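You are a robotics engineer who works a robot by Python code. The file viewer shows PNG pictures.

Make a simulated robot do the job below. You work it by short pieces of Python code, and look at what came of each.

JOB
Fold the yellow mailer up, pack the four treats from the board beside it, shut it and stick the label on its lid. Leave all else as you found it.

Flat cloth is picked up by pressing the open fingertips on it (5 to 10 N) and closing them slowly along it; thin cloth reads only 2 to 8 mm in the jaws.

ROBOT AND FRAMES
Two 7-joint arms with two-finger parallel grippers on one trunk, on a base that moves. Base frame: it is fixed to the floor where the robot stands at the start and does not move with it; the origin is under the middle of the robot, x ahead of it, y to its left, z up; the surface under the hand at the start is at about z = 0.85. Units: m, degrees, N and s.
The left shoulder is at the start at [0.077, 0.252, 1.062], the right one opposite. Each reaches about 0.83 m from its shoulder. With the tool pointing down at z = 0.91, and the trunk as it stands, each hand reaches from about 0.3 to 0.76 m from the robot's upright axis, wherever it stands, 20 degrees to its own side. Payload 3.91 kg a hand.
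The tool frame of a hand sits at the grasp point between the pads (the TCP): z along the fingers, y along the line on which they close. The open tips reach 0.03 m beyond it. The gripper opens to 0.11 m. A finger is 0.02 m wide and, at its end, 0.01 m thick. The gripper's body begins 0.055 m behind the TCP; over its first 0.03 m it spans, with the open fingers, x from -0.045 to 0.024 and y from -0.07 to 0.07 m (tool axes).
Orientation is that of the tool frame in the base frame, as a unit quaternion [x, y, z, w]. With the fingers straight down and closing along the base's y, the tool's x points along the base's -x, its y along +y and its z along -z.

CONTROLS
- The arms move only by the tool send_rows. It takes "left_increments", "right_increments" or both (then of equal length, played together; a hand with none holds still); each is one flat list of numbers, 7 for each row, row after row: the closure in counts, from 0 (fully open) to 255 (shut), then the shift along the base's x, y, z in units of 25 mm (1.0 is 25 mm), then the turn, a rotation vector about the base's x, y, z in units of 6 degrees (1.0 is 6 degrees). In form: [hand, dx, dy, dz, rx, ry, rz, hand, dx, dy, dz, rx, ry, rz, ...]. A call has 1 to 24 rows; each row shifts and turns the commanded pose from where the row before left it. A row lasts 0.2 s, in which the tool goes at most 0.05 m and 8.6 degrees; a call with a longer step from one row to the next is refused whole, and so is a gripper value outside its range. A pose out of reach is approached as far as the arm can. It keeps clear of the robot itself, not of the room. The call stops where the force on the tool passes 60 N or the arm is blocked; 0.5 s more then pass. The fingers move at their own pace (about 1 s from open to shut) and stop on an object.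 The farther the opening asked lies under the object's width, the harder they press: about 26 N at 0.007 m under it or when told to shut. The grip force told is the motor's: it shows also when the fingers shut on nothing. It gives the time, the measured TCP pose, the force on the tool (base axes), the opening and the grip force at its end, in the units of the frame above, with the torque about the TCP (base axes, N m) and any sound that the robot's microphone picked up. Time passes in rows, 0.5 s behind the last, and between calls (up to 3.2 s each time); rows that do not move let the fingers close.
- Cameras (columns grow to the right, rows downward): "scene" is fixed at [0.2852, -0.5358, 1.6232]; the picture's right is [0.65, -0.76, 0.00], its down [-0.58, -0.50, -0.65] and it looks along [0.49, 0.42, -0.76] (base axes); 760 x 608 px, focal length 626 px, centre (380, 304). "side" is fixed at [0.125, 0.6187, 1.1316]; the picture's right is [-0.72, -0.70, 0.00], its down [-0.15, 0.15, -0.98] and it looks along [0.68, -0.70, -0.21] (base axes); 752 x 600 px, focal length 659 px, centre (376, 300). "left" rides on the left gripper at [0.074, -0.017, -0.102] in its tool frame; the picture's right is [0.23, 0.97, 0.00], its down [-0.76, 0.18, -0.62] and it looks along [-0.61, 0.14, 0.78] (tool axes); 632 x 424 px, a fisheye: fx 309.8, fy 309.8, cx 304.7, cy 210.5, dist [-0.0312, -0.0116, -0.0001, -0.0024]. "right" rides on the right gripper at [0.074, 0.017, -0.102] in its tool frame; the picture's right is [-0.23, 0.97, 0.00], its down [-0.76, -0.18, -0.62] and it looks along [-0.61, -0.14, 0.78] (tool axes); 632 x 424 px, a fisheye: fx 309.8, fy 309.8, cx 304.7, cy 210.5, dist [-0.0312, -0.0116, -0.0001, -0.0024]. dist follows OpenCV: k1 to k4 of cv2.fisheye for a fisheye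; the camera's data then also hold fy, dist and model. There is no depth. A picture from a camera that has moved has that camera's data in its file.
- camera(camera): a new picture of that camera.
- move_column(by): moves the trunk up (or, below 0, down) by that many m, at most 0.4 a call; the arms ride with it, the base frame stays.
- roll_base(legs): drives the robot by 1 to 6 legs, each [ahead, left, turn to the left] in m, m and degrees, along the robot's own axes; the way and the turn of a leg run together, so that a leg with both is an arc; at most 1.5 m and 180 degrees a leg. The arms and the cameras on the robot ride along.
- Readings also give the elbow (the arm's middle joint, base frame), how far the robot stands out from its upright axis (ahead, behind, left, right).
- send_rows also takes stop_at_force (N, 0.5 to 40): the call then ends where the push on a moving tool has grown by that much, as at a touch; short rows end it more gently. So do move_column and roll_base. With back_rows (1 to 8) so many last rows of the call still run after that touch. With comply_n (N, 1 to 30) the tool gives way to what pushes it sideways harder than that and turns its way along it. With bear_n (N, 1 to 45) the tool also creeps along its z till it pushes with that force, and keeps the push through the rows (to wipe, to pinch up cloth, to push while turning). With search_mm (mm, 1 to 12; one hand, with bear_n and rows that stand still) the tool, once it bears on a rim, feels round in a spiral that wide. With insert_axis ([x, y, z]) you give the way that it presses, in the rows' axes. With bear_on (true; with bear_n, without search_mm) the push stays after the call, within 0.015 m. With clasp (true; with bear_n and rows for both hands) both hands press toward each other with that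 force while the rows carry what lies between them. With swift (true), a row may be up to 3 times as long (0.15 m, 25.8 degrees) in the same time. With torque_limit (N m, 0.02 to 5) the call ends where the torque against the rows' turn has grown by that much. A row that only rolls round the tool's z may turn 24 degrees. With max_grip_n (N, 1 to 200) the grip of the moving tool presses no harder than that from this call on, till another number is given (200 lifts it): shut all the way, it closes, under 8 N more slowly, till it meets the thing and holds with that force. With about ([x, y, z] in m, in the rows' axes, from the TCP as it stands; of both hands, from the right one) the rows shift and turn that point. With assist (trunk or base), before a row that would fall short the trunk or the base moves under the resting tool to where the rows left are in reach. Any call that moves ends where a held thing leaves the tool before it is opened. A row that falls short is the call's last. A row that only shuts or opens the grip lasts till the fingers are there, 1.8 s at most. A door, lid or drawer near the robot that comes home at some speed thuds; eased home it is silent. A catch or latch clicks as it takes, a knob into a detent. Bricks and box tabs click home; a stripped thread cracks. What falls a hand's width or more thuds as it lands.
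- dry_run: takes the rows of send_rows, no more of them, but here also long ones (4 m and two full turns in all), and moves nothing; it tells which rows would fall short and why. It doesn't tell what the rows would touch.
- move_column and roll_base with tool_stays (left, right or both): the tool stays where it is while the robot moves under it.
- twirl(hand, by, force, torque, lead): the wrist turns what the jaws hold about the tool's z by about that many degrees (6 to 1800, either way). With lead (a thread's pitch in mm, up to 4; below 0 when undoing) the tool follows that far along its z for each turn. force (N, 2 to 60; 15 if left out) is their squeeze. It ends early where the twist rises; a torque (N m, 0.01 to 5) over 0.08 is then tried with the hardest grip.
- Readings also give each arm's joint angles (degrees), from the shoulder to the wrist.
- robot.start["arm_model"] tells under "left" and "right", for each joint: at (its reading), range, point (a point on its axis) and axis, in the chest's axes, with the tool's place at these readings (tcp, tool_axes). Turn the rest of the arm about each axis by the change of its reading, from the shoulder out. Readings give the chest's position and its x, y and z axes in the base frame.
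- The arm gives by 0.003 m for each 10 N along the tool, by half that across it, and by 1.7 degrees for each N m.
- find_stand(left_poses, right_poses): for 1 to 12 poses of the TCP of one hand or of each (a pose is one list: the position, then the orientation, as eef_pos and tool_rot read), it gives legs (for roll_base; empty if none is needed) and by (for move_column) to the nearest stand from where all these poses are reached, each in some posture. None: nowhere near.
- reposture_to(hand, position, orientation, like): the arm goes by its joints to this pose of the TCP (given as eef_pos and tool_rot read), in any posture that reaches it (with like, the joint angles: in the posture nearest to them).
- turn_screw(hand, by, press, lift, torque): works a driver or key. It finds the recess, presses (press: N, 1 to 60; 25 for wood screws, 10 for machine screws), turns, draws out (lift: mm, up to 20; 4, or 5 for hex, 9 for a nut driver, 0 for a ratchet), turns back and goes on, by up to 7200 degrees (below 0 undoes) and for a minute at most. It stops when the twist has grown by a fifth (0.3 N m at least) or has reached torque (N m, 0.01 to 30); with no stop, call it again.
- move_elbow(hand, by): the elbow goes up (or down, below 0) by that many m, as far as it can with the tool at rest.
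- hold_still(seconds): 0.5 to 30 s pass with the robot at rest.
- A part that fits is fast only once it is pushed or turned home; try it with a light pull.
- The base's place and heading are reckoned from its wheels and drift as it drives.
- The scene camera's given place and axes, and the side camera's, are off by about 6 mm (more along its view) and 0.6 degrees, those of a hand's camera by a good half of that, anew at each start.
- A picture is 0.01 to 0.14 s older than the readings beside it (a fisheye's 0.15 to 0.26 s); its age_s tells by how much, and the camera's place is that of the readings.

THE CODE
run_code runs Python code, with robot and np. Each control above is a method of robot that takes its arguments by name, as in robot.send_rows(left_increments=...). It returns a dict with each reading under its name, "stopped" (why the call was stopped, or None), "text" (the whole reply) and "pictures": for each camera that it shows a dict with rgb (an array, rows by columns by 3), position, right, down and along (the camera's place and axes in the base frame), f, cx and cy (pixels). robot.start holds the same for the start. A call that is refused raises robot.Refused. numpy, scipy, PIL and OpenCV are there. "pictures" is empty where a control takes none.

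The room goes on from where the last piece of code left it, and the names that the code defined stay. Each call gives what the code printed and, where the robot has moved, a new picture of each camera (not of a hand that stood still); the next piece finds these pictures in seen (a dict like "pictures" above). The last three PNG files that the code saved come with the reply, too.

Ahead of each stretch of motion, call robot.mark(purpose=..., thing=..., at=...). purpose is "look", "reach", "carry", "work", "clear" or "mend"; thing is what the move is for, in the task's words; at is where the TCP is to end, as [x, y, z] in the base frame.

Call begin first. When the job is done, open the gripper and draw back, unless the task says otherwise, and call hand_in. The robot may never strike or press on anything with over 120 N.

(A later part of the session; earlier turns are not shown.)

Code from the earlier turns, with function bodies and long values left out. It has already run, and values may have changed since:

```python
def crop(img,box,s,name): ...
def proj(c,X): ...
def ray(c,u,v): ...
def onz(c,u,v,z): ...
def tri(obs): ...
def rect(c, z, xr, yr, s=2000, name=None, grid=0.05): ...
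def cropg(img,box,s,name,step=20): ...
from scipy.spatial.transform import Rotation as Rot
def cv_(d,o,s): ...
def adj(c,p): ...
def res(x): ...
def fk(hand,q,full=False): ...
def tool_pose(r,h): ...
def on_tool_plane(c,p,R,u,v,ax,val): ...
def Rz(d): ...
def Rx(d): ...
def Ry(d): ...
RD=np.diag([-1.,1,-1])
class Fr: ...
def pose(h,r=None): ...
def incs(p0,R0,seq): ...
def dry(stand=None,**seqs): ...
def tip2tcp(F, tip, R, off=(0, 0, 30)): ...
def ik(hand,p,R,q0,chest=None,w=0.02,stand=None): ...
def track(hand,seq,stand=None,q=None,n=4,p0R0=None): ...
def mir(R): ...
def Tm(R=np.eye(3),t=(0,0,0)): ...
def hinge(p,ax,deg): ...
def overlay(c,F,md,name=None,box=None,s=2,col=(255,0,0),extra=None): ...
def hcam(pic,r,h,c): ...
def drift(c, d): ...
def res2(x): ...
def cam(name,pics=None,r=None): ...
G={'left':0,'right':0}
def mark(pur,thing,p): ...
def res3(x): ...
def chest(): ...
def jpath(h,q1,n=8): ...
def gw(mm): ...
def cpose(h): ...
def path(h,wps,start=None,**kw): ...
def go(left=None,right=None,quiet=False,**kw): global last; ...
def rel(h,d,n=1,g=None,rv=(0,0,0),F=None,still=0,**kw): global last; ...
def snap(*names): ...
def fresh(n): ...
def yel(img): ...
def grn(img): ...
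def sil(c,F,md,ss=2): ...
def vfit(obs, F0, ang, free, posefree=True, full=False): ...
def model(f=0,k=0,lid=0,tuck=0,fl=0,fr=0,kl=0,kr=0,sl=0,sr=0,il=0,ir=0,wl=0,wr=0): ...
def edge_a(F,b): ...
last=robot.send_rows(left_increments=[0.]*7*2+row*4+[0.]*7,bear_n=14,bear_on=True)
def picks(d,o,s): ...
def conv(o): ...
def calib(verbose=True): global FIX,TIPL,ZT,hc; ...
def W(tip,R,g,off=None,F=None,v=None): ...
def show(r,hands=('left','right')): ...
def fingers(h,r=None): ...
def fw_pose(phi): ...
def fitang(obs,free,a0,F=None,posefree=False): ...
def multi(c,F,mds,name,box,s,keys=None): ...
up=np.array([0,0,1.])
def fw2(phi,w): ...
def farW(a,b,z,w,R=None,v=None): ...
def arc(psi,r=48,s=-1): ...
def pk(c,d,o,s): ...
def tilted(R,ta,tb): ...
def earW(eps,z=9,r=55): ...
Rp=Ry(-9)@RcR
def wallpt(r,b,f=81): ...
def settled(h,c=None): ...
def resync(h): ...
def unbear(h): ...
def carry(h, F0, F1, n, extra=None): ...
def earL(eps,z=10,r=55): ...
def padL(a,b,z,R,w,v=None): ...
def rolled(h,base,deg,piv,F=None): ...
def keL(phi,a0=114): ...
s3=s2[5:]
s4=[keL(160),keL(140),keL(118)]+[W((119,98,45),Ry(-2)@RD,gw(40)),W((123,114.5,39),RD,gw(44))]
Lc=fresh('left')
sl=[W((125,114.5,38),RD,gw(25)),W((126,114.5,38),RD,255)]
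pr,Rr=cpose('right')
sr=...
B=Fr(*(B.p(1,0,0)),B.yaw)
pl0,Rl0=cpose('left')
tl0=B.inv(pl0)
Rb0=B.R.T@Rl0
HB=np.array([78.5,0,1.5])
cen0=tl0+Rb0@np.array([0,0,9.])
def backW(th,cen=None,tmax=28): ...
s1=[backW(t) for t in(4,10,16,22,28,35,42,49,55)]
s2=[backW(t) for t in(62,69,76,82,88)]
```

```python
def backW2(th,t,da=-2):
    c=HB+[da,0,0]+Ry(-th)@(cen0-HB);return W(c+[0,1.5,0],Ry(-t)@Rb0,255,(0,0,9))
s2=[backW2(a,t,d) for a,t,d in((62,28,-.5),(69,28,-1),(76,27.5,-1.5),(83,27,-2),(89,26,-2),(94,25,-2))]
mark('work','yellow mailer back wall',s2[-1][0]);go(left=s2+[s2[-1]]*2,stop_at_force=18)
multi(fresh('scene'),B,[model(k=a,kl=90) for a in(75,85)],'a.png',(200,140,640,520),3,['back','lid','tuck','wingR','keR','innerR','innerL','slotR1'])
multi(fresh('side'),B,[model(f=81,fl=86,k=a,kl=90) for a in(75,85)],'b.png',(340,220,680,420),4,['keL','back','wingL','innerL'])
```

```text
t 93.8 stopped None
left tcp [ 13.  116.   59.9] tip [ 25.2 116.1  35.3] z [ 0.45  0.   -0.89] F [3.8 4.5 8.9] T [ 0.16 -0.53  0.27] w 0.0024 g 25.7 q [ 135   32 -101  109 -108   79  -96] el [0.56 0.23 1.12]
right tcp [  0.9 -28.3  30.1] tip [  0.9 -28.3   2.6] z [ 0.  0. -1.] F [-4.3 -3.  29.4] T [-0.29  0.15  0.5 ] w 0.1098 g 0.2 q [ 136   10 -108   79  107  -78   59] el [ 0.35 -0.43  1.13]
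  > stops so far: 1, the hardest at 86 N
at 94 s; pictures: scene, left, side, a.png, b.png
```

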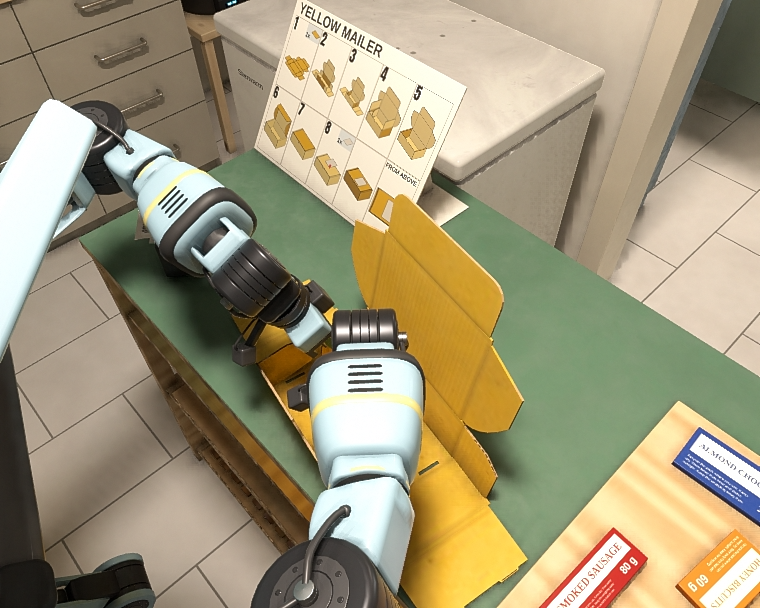

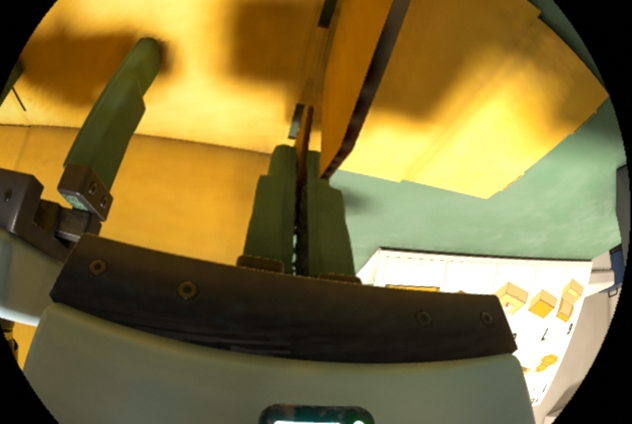

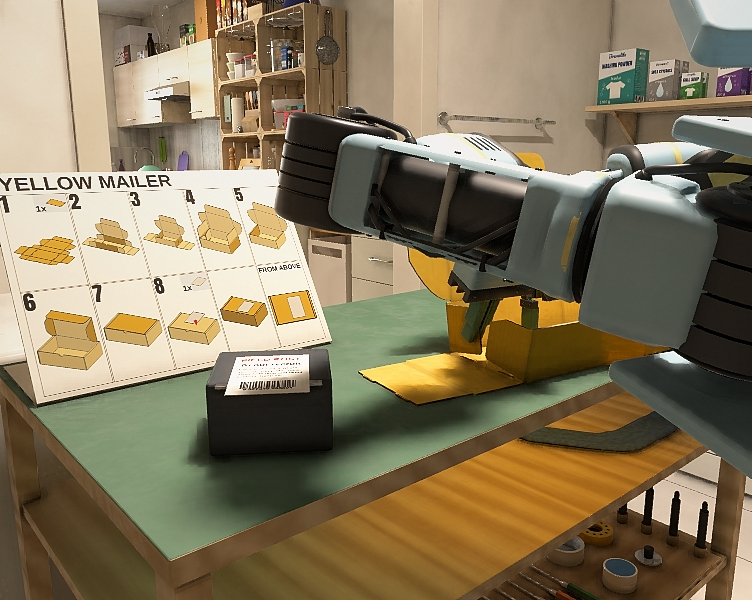

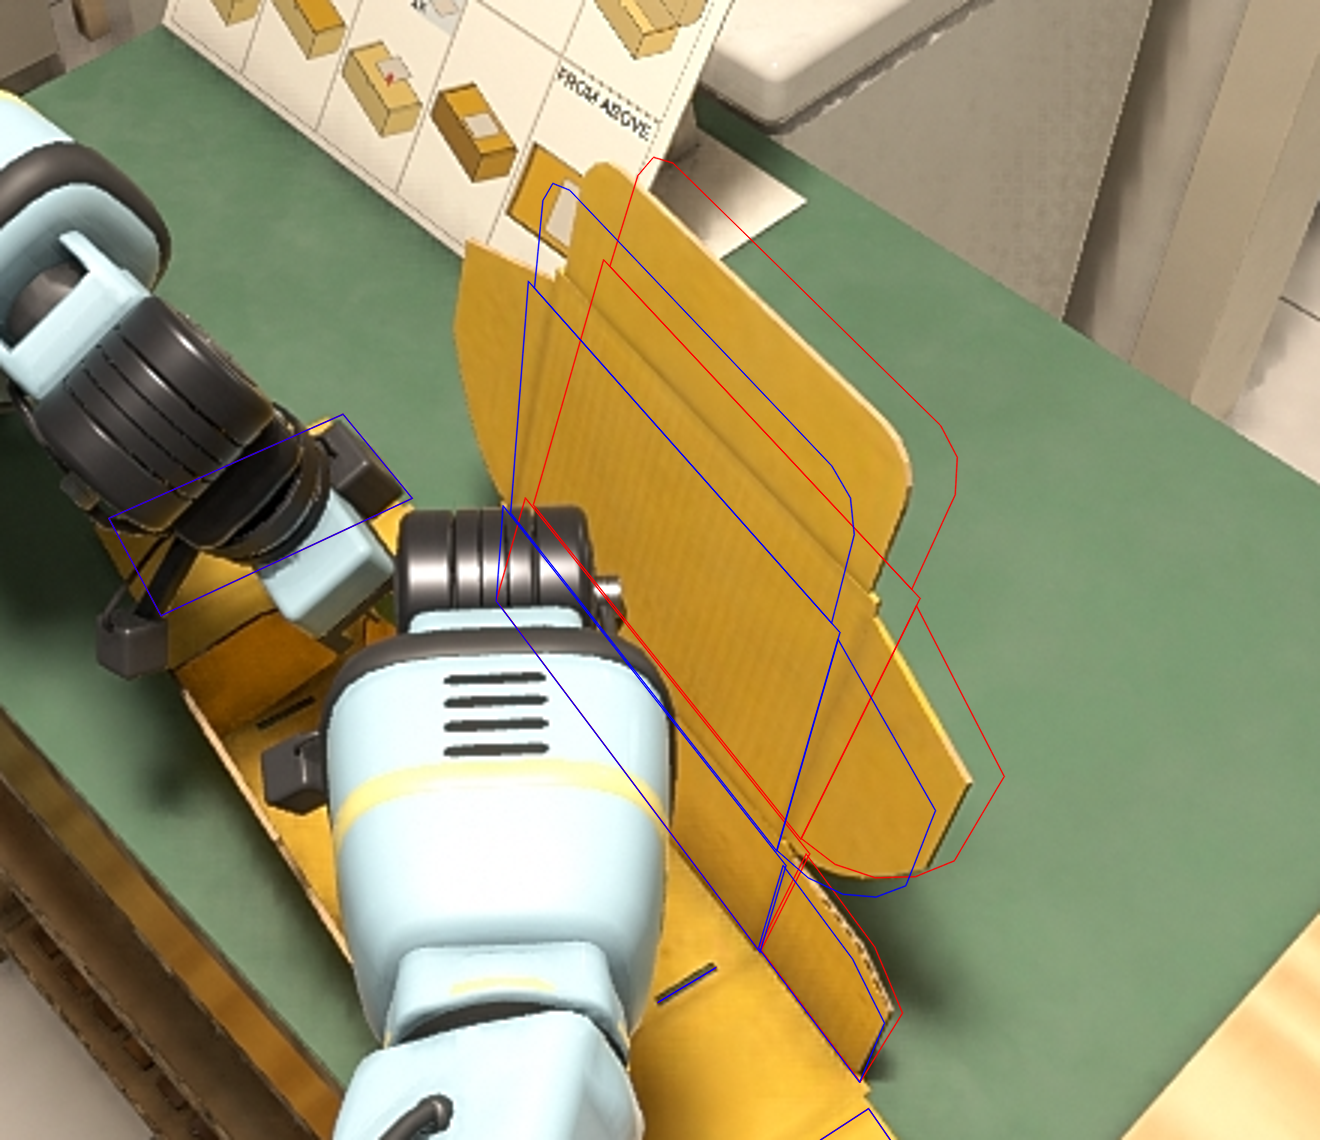

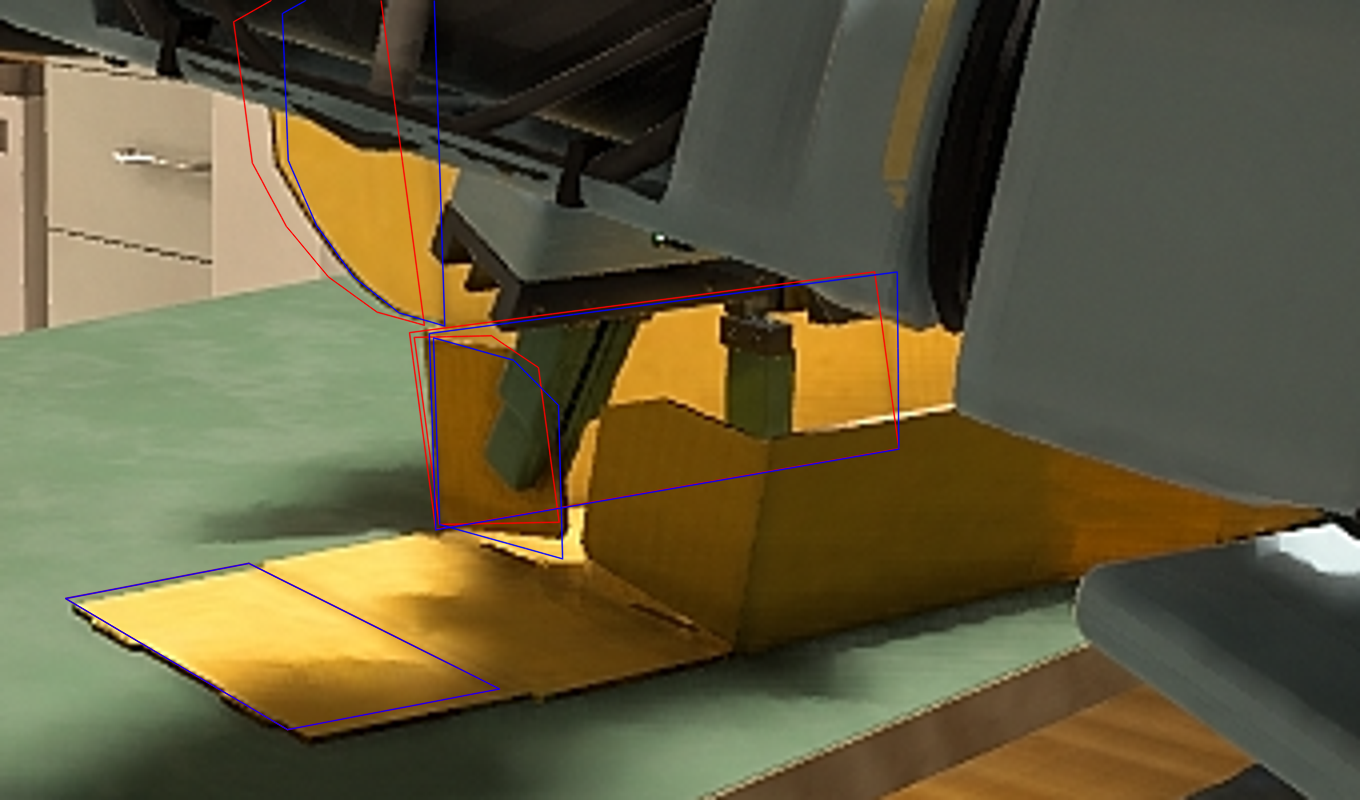

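```python
def relW(h,dlist,F=None):
    p,R=cpose(h);F=F or B;return [(p+F.R@np.array(d[:3])/1000,F.R@Rot.from_rotvec(np.radians(d[3:6] if len(d)>3 else [0,0,0])).as_matrix()@F.R.T@R,G[h]) for d in dlist]
s=relW('left',[(-2.5,.5,-4),(-4.5,1,-8),(-6,1.5,-12,0,-.5,0),(-7,2,-16,0,-1,0),(-7,2,-19,0,-1.5,0)])
mark('work','yellow mailer back wall',s[-1][0]);go(left=s+[s[-1]]*3,stop_at_force=12)
multi(fresh('side'),B,[model(f=81,fl=86,k=a,kl=90) for a in(85,90)],'b.png',(340,220,680,420),4,['keL','back','wingL','innerL'])
```

```text
t 95.5 stopped None
left tcp [  3.2 116.2  47. ] tip [ 16.1 116.2  22.7] z [ 0.47 -0.   -0.88] F [-3.2  1.1 16.6] T [ 0.14 -0.41  0.17] w 0.0022 g 25.9 q [ 136   32 -104  112 -110   77  -92] el [0.56 0.23 1.12]
right tcp [  0.8 -28.3  30.1] tip [  0.9 -28.3   2.6] z [ 0.01  0.   -1.  ] F [-2.9 -1.5 31.1] T [-0.27  0.14  0.46] w 0.1098 g 0.3 q [ 137   10 -108   79  107  -78   59] el [ 0.35 -0.43  1.13]
  > stops so far: 1, the hardest at 86 N
at 96 s; pictures: scene, left, side, b.png
```

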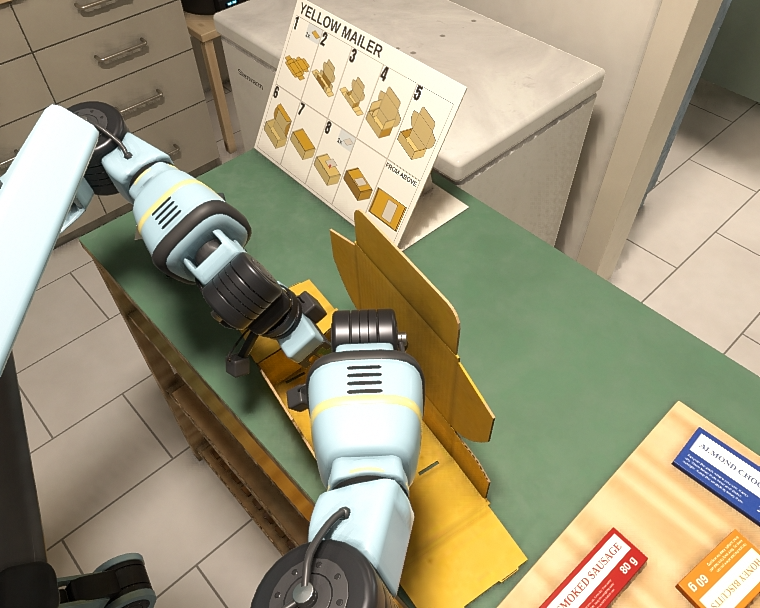

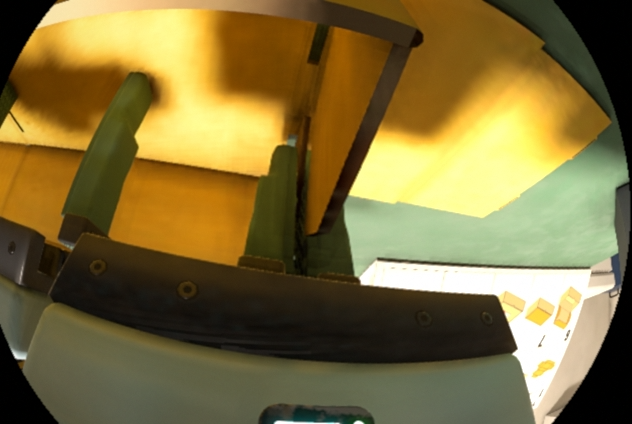

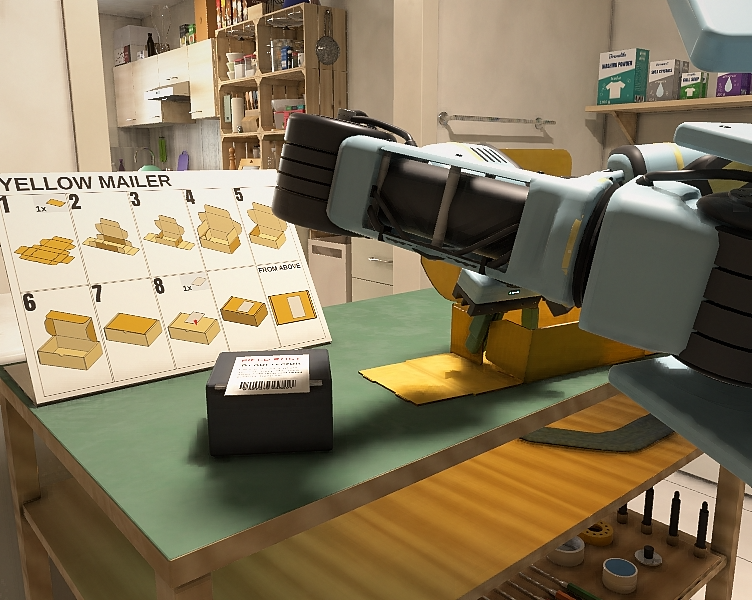

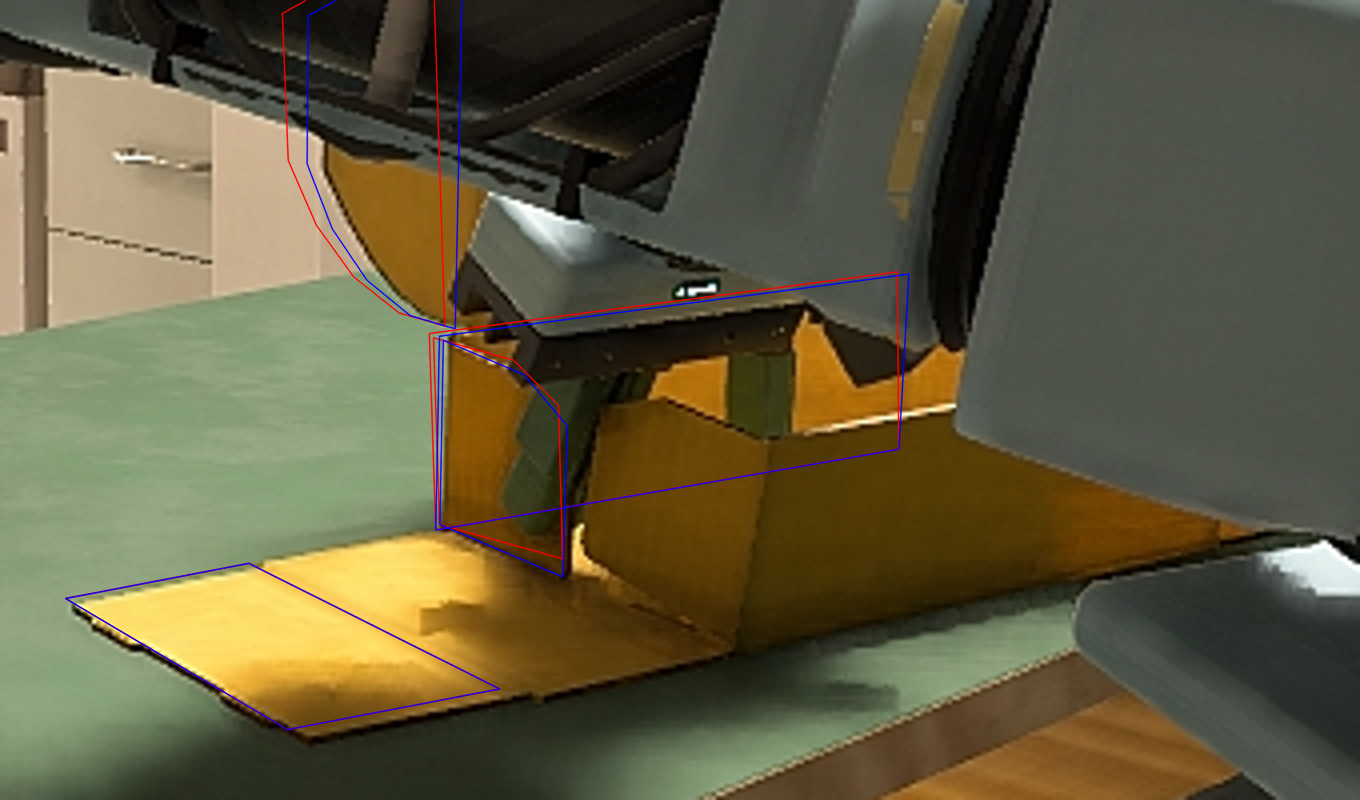

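```python
unbear('right')
pr,Rr=settled('right');RR45=Rx(45)@RD
s1=path('right',[(pr+up*0.04,Rr,60),W((8,-55,95),Rx(5)@RD,220),W((15,-150,90),Rx(25)@RD,255),W((55,-222,40),RR45,255)],v=0.035)
print(len(s1),dry(right=s1))
mark('reach','yellow mailer right back ear',s1[-1][0]);go(right=s1)
Sc=fresh('scene');Rc=fresh('right')
ang=dict(f=81,fl=86,fr=85,k=90,kl=90,lid=2)
overlay(Sc,B,model(**ang),'a.png',(200,180,600,608),3)
overlay(Rc,B,model(**ang),'b.png',None,2)
```

```text
11 every row is in reach
t 98.2 stopped None
left tcp [  3.4 116.2  47. ] tip [ 16.2 116.2  22.6] z [ 0.47 -0.   -0.89] F [-4.6  1.2 18.6] T [ 0.16 -0.18  0.12] w 0.0022 g 26.0 q [ 136   33 -104  112 -110   77  -92] el [0.56 0.23 1.12]
right tcp [  55.8 -240.3   59.7] tip [  55.6 -220.8   40.3] z [-0.01  0.71 -0.7 ] F [ 0.7  0.9 -0.7] T [-0.    0.01 -0.01] w 0.0 g 17.9 q [120  42 -88  65 132 -78  14] el [ 0.23 -0.57  1.05]
  > stops so far: 1, the hardest at 86 N
at 98 s; pictures: scene, right, side, a.png, b.png
```

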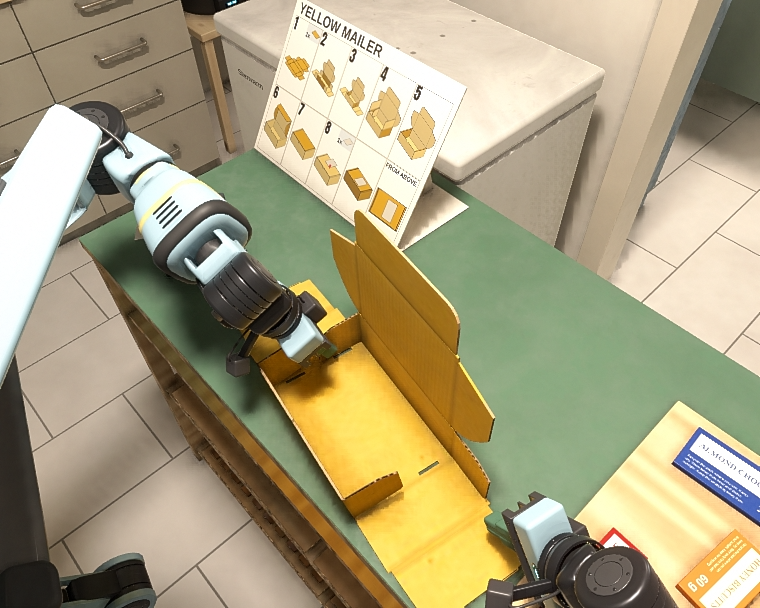

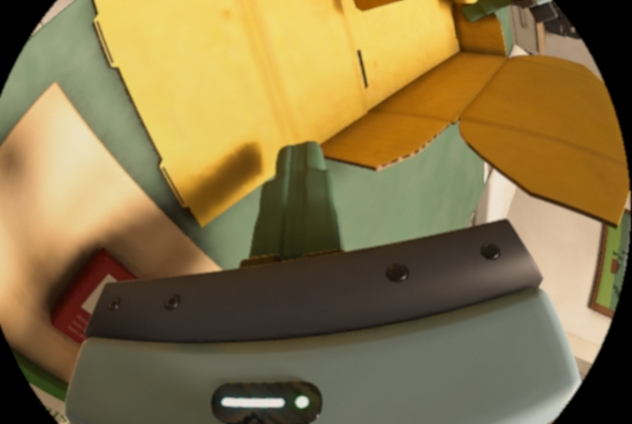

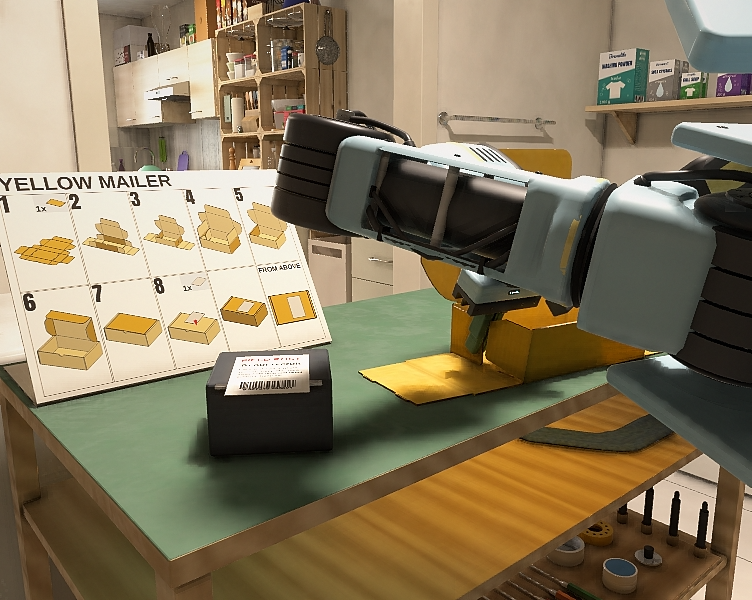

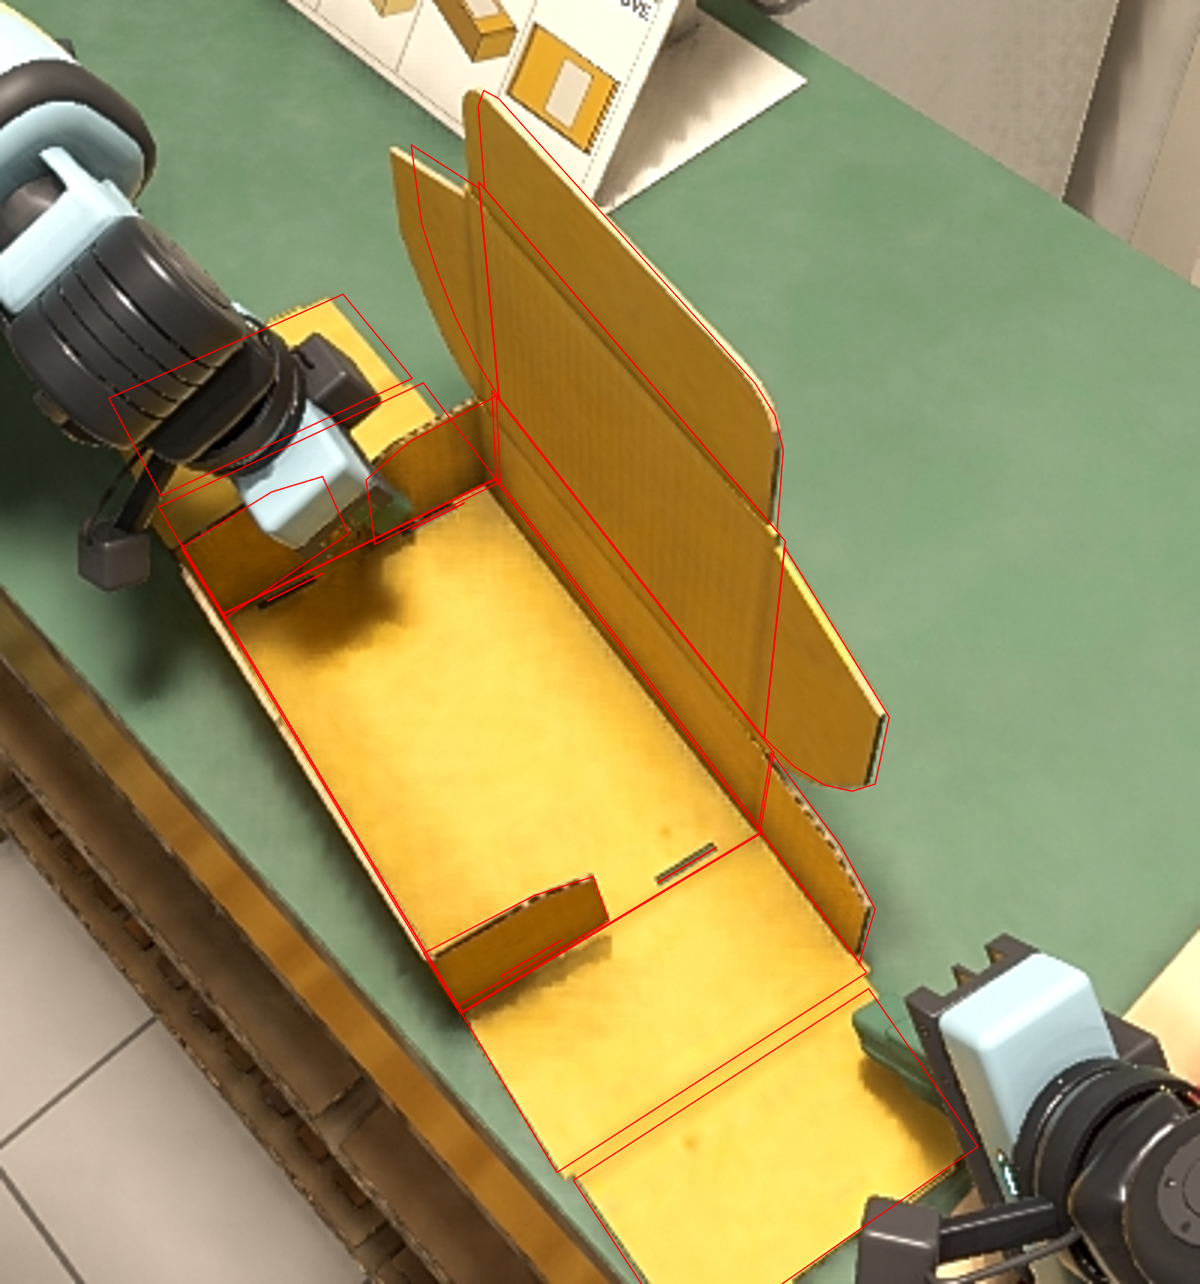

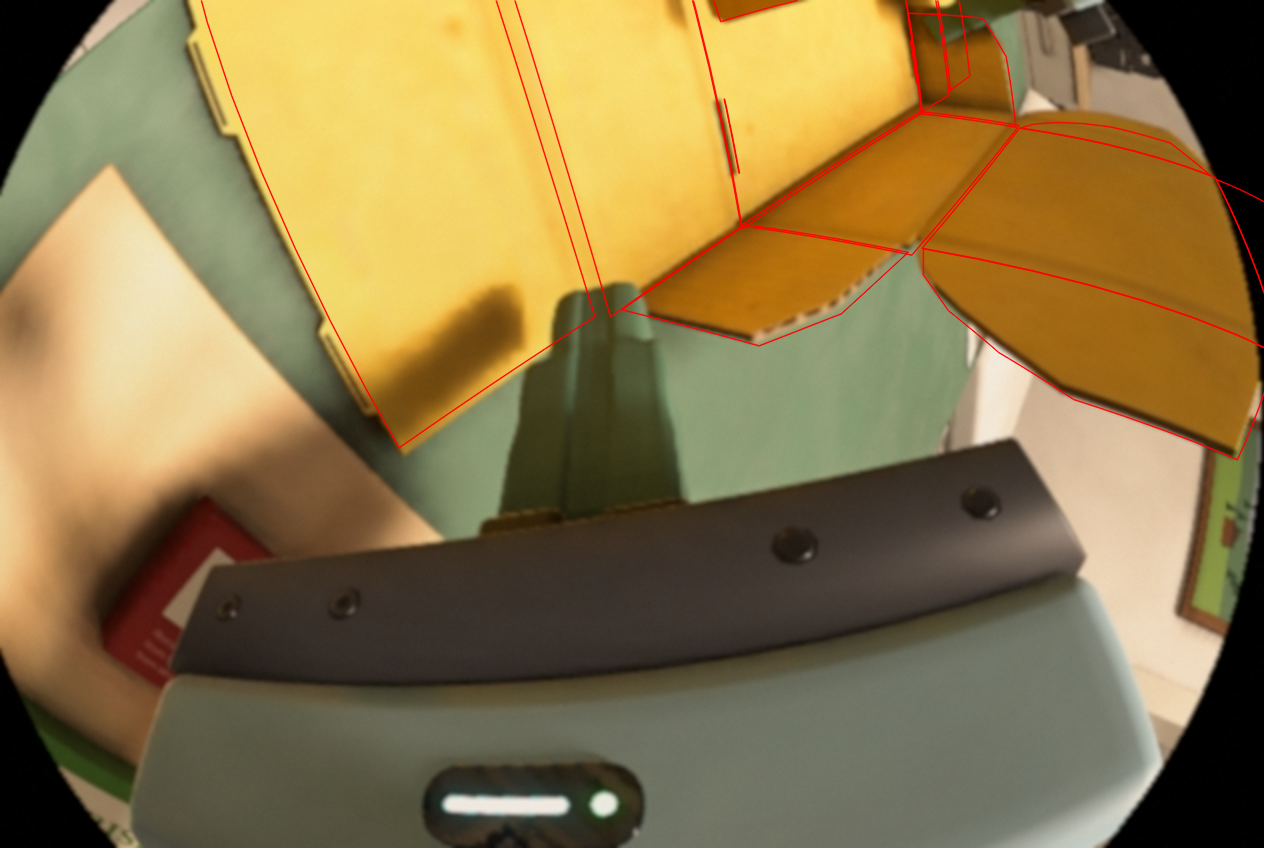

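```python
ob=pk(Sc,[('slotR1',0,657,881),('slotR1',1,716,846),('slotL0',0,258,606),('slotL0',1,316,579),('innerL',2,330,299),('sideR',1,559,1175),('sideR',2,871,968)],(200,180),3)+pk(Rc,[('slotR1',0,718,101),('slotR1',1,734,175),('innerR',2,403,455)],(0,0),2)
B,_=vfit(ob,B,ang,[])
for n,(u1,v1),(u2,v2) in [('ear tip top',(869,910),(757,338)),('wing tip',(885,716),(1235,455)),('wing curve end',(868,783),(1066,386))]:
    X,e=tri([(Sc,200+u1/3-.5,180+v1/3-.5),(Rc,u2/2-.5,v2/2-.5)]);print(n,np.round(B.inv(X),1),e)
resync('right')
def earK(eps,z=22,r=55):
    psi=np.radians(eps-14);E=[0,45,70,100,135,168]
    ro=np.interp(eps,E,[45,42,35,25,12,5]);pi=np.interp(eps,E,[0,10,20,25,28,28])
    return W((76-r*np.sin(psi),-114.5-r*np.cos(psi),z),Ry(-pi)@Rx(ro)@RD,255)
s1=path('right',[W((92,-212,27),RR45,255),W((102,-190,23),RR45,255),earK(-8)],v=0.02)
s2=[earK(e) for e in(3,14,27,42,57)]
s3=[earK(e) for e in(70,84,100,116,132,147,158,166,169)]
print(len(s1),dry(right=s1+s2+s3))
mark('reach','yellow mailer right back ear',s1[-1][0]);go(right=s1,quiet=True)
mark('work','yellow mailer right back ear',s2[-1][0]);go(right=s2,stop_at_force=6)
overlay(fresh('scene'),B,model(**ang,kr=57),'a.png',(200,180,600,608),2)
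overlay(fresh('right'),B,model(**ang,kr=57),'b.png',None,2)
```

```text
pose [ 0.5858 -0.2109  0.8529] -15.51 {'f': 81.0, 'fl': 86.0, 'fr': 85.0, 'k': 90.0, 'kl': 90.0, 'lid': 2.0} res [ 0.6  0.8 -0.1  0.7  1.3  0.6  0.5  0.   0.6  0.   1.4  0.4 -0.8  0.8
  2.7 -0.9  2.6 -0.9  0.7  0.2]
ear tip top [  74.5 -187.    55.2] [array([ 0.1, -0. ]), array([ 0. , -0.3])]
wing tip [  72.1 -172.5  192.9] [array([0.3, 0. ]), array([ 0.1, -0.6])]
wing curve end [  73.3 -171.1  139.5] [array([-0.1,  0. ]), array([-0. ,  0.3])]
6 every row is in reach
t 103.6 stopped None
left tcp [  7.8 117.1  47. ] tip [ 20.6 116.8  22.6] z [ 0.46 -0.01 -0.89] F [-4.7  1.7 20.3] T [ 0.12 -0.14  0.04] w 0.0021 g 25.9 q [ 136   33 -104  112 -110   77  -92] el [0.56 0.23 1.12]
right tcp [  34.9 -173.7   39.7] tip [  40.5 -156.5   19. ] z [ 0.21  0.63 -0.75] F [ 2.2 -1.5  1. ] T [ 0.01 -0.01 -0.01] w 0.0 g 18.1 q [122  46 -93  89 117 -54  23] el [ 0.21 -0.58  1.05]
  > stops so far: 1, the hardest at 86 N
at 104 s; pictures: scene, right, side, a.png, b.png
```

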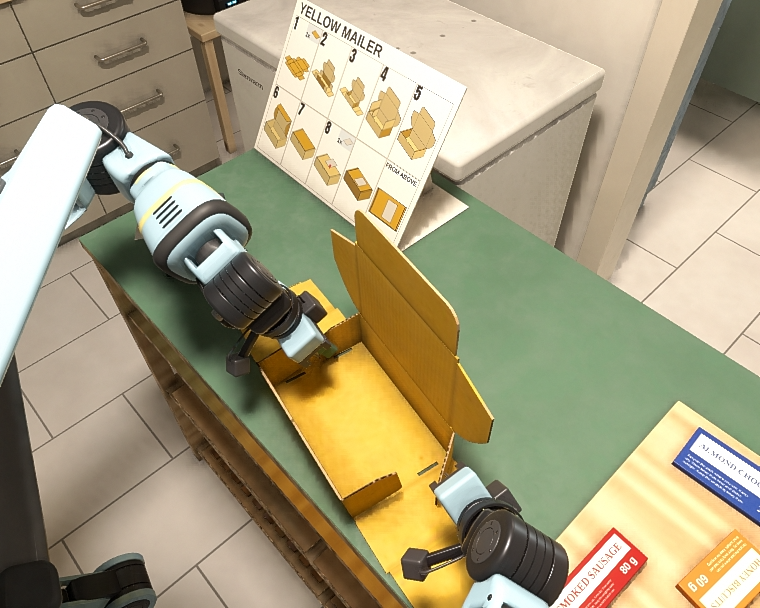

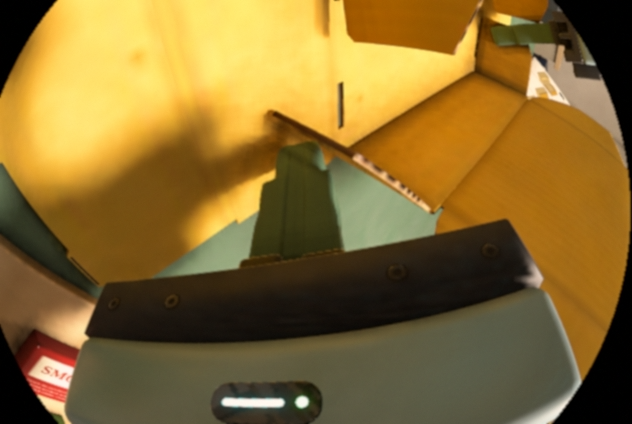

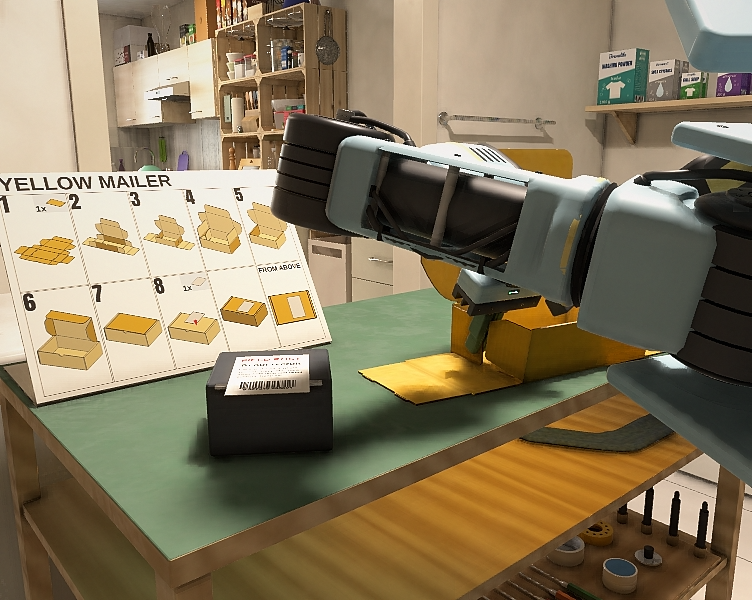

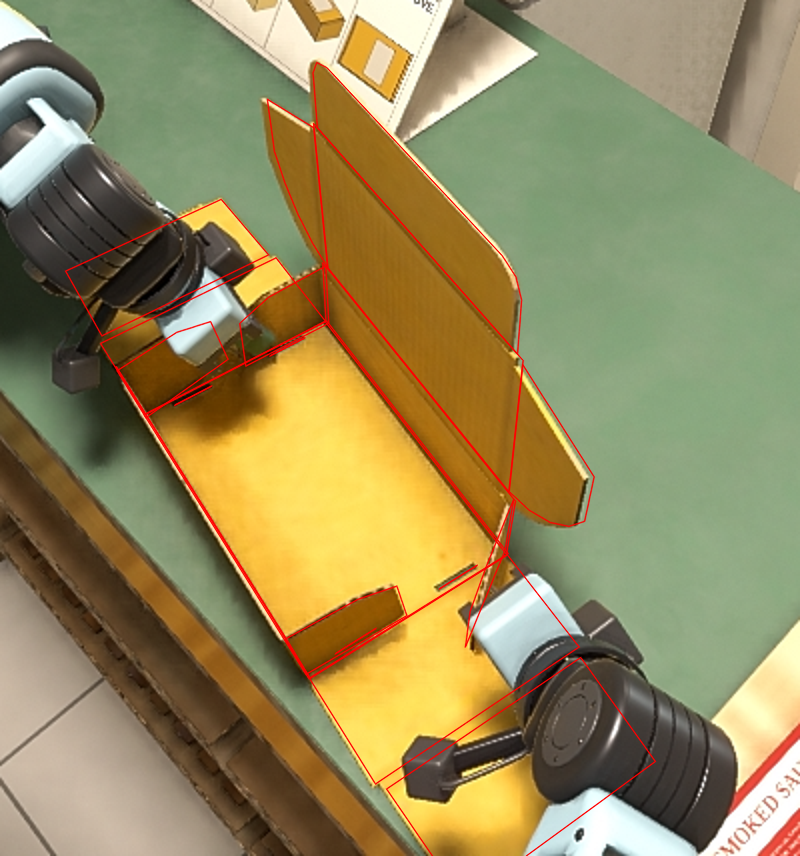

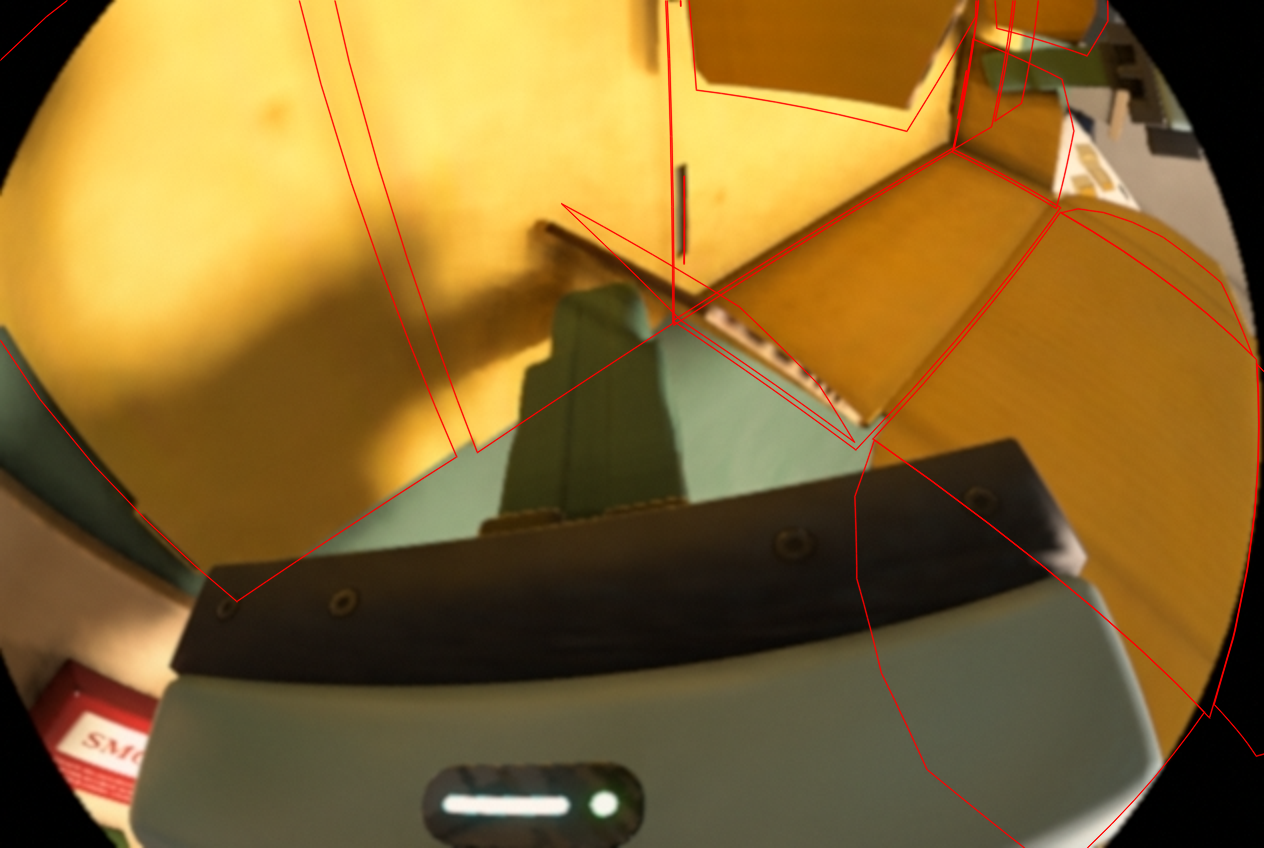

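```python
B=Fr(*(B.p(-1.5,0,0)),B.yaw)
s3=[earK(e,23) for e in(70,84,100,116,132,146,156,163,165)]
mark('work','yellow mailer right back ear',s3[-1][0]);go(right=s3+[s3[-1]]*2,stop_at_force=7)
multi(fresh('right'),B,[model(**ang,kr=a) for a in(160,170)],'b.png',(100,0,550,300),2.5,['keR','back','slotR1'])
```

```text
t 106.0 stopped stopped in row 3 (right hand): the force on the tool changed by as much as was asked; the commanded pose now lies on the row's line, as far along as the tool got
left tcp [ 10.8 118.7  47.2] tip [ 23.5 118.4  22.8] z [ 0.46 -0.01 -0.89] F [0.  0.2 1.4] T [0.   0.02 0.05] w 0.0021 g 26.0 q [ 136   33 -104  112 -110   77  -92] el [0.56 0.23 1.12]
right tcp [  16.4 -142.9   43.1] tip [  26.2 -130.    20.9] z [ 0.35  0.47 -0.81] F [-0.3 -0.5 -0.4] T [-0.03 -0.02 -0.01] w 0.0 g 17.9 q [ 130   46 -102  104   95  -47   46] el [ 0.21 -0.58  1.09]
  > stops so far: 1, the hardest at 86 N
  > stopped in row 3 (right hand): the force on the tool changed by as much as was asked; the commanded pose now lies on the row's line, as far along as the tool got
at 106 s; pictures: scene, right, side, b.png
```

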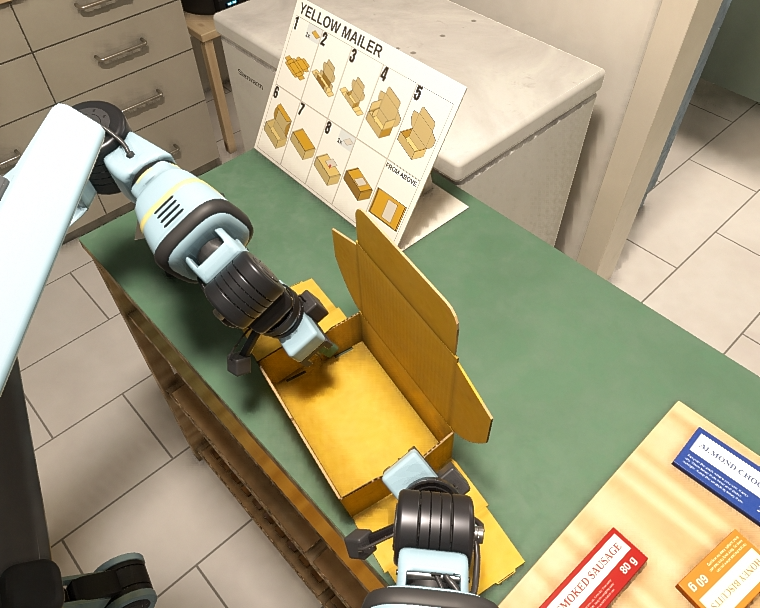

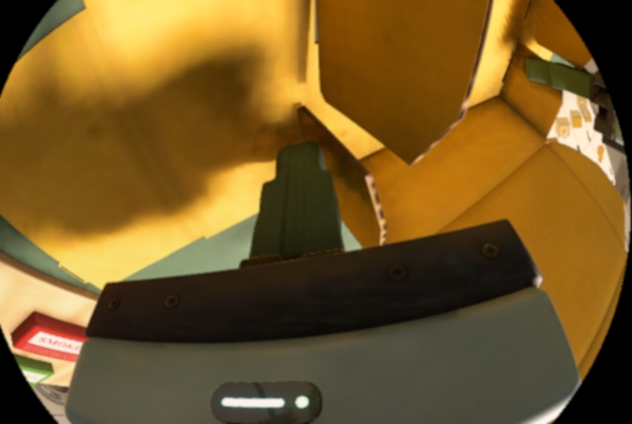

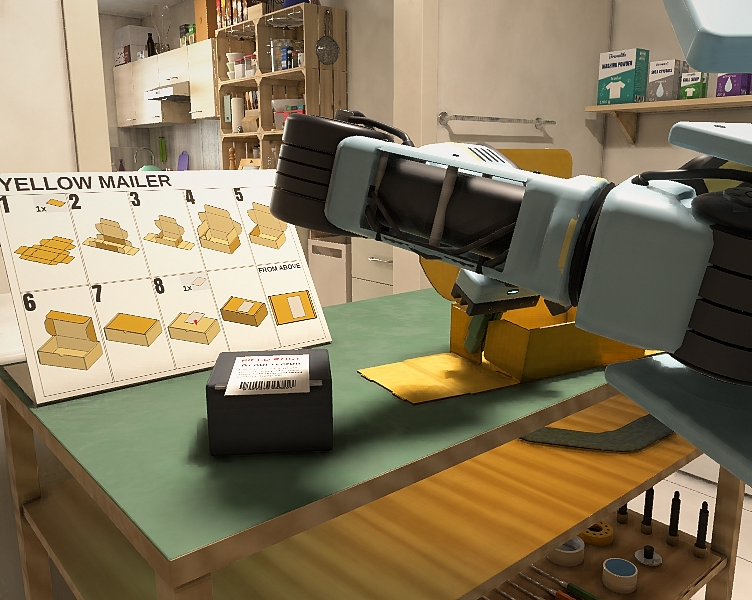

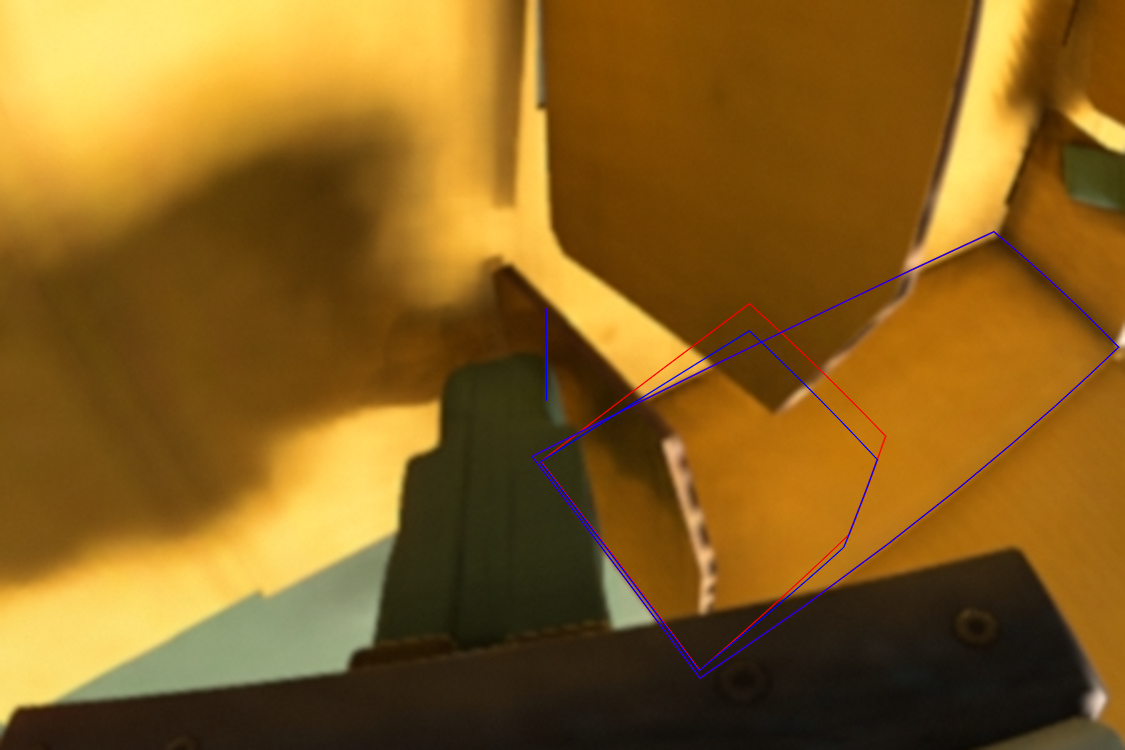

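```python
resync('left');resync('right')
def about(h,base,R,piv,d=(0,0,0),F=None):
    F=F or B;p,Rt=base;Q=F.R@R@F.R.T;o=F.p(piv);return o+Q@(p-o)+F.R@np.array(d)/1000,Q@Rt,G[h]
L0=cpose('left')
sl=[about('left',L0,Ry(d),(77,0,2)) for d in(1.5,3)]
mark('work','yellow mailer back wall',sl[-1][0]);go(left=sl,quiet=True)
s3=[earK(e,23) for e in(93,102,113,124)]
mark('work','yellow mailer right back ear',s3[-1][0]);go(right=s3,stop_at_force=7)
Sc=fresh('scene');Rc=fresh('right')
overlay(Sc,B,model(**ang,kr=124),'a.png',(200,180,600,608),3)
multi(Rc,B,[model(**ang,kr=a) for a in(115,125)],'b.png',(100,0,550,300),2.5,['keR','back','slotR1'])
```

```text
t 109.1 stopped None
left tcp [ 11.7 116.8  49.9] tip [ 23.3 116.6  24.9] z [ 0.42 -0.01 -0.91] F [0.8 0.6 2.7] T [-0.01 -0.12  0.05] w 0.0022 g 25.8 q [ 136   32 -102  110 -106   78  -95] el [0.56 0.23 1.12]
right tcp [  12.7 -102.    45.4] tip [ 24.7 -94.1  21.9] z [ 0.43  0.29 -0.85] F [-0.7 -0.9 -2.2] T [ 0.   -0.05  0.02] w 0.0 g 17.9 q [ 137   37 -106  108   80  -53   67] el [ 0.25 -0.54  1.11]
  > stops so far: 1, the hardest at 86 N
at 109 s; pictures: scene, right, side, a.png, b.png
```

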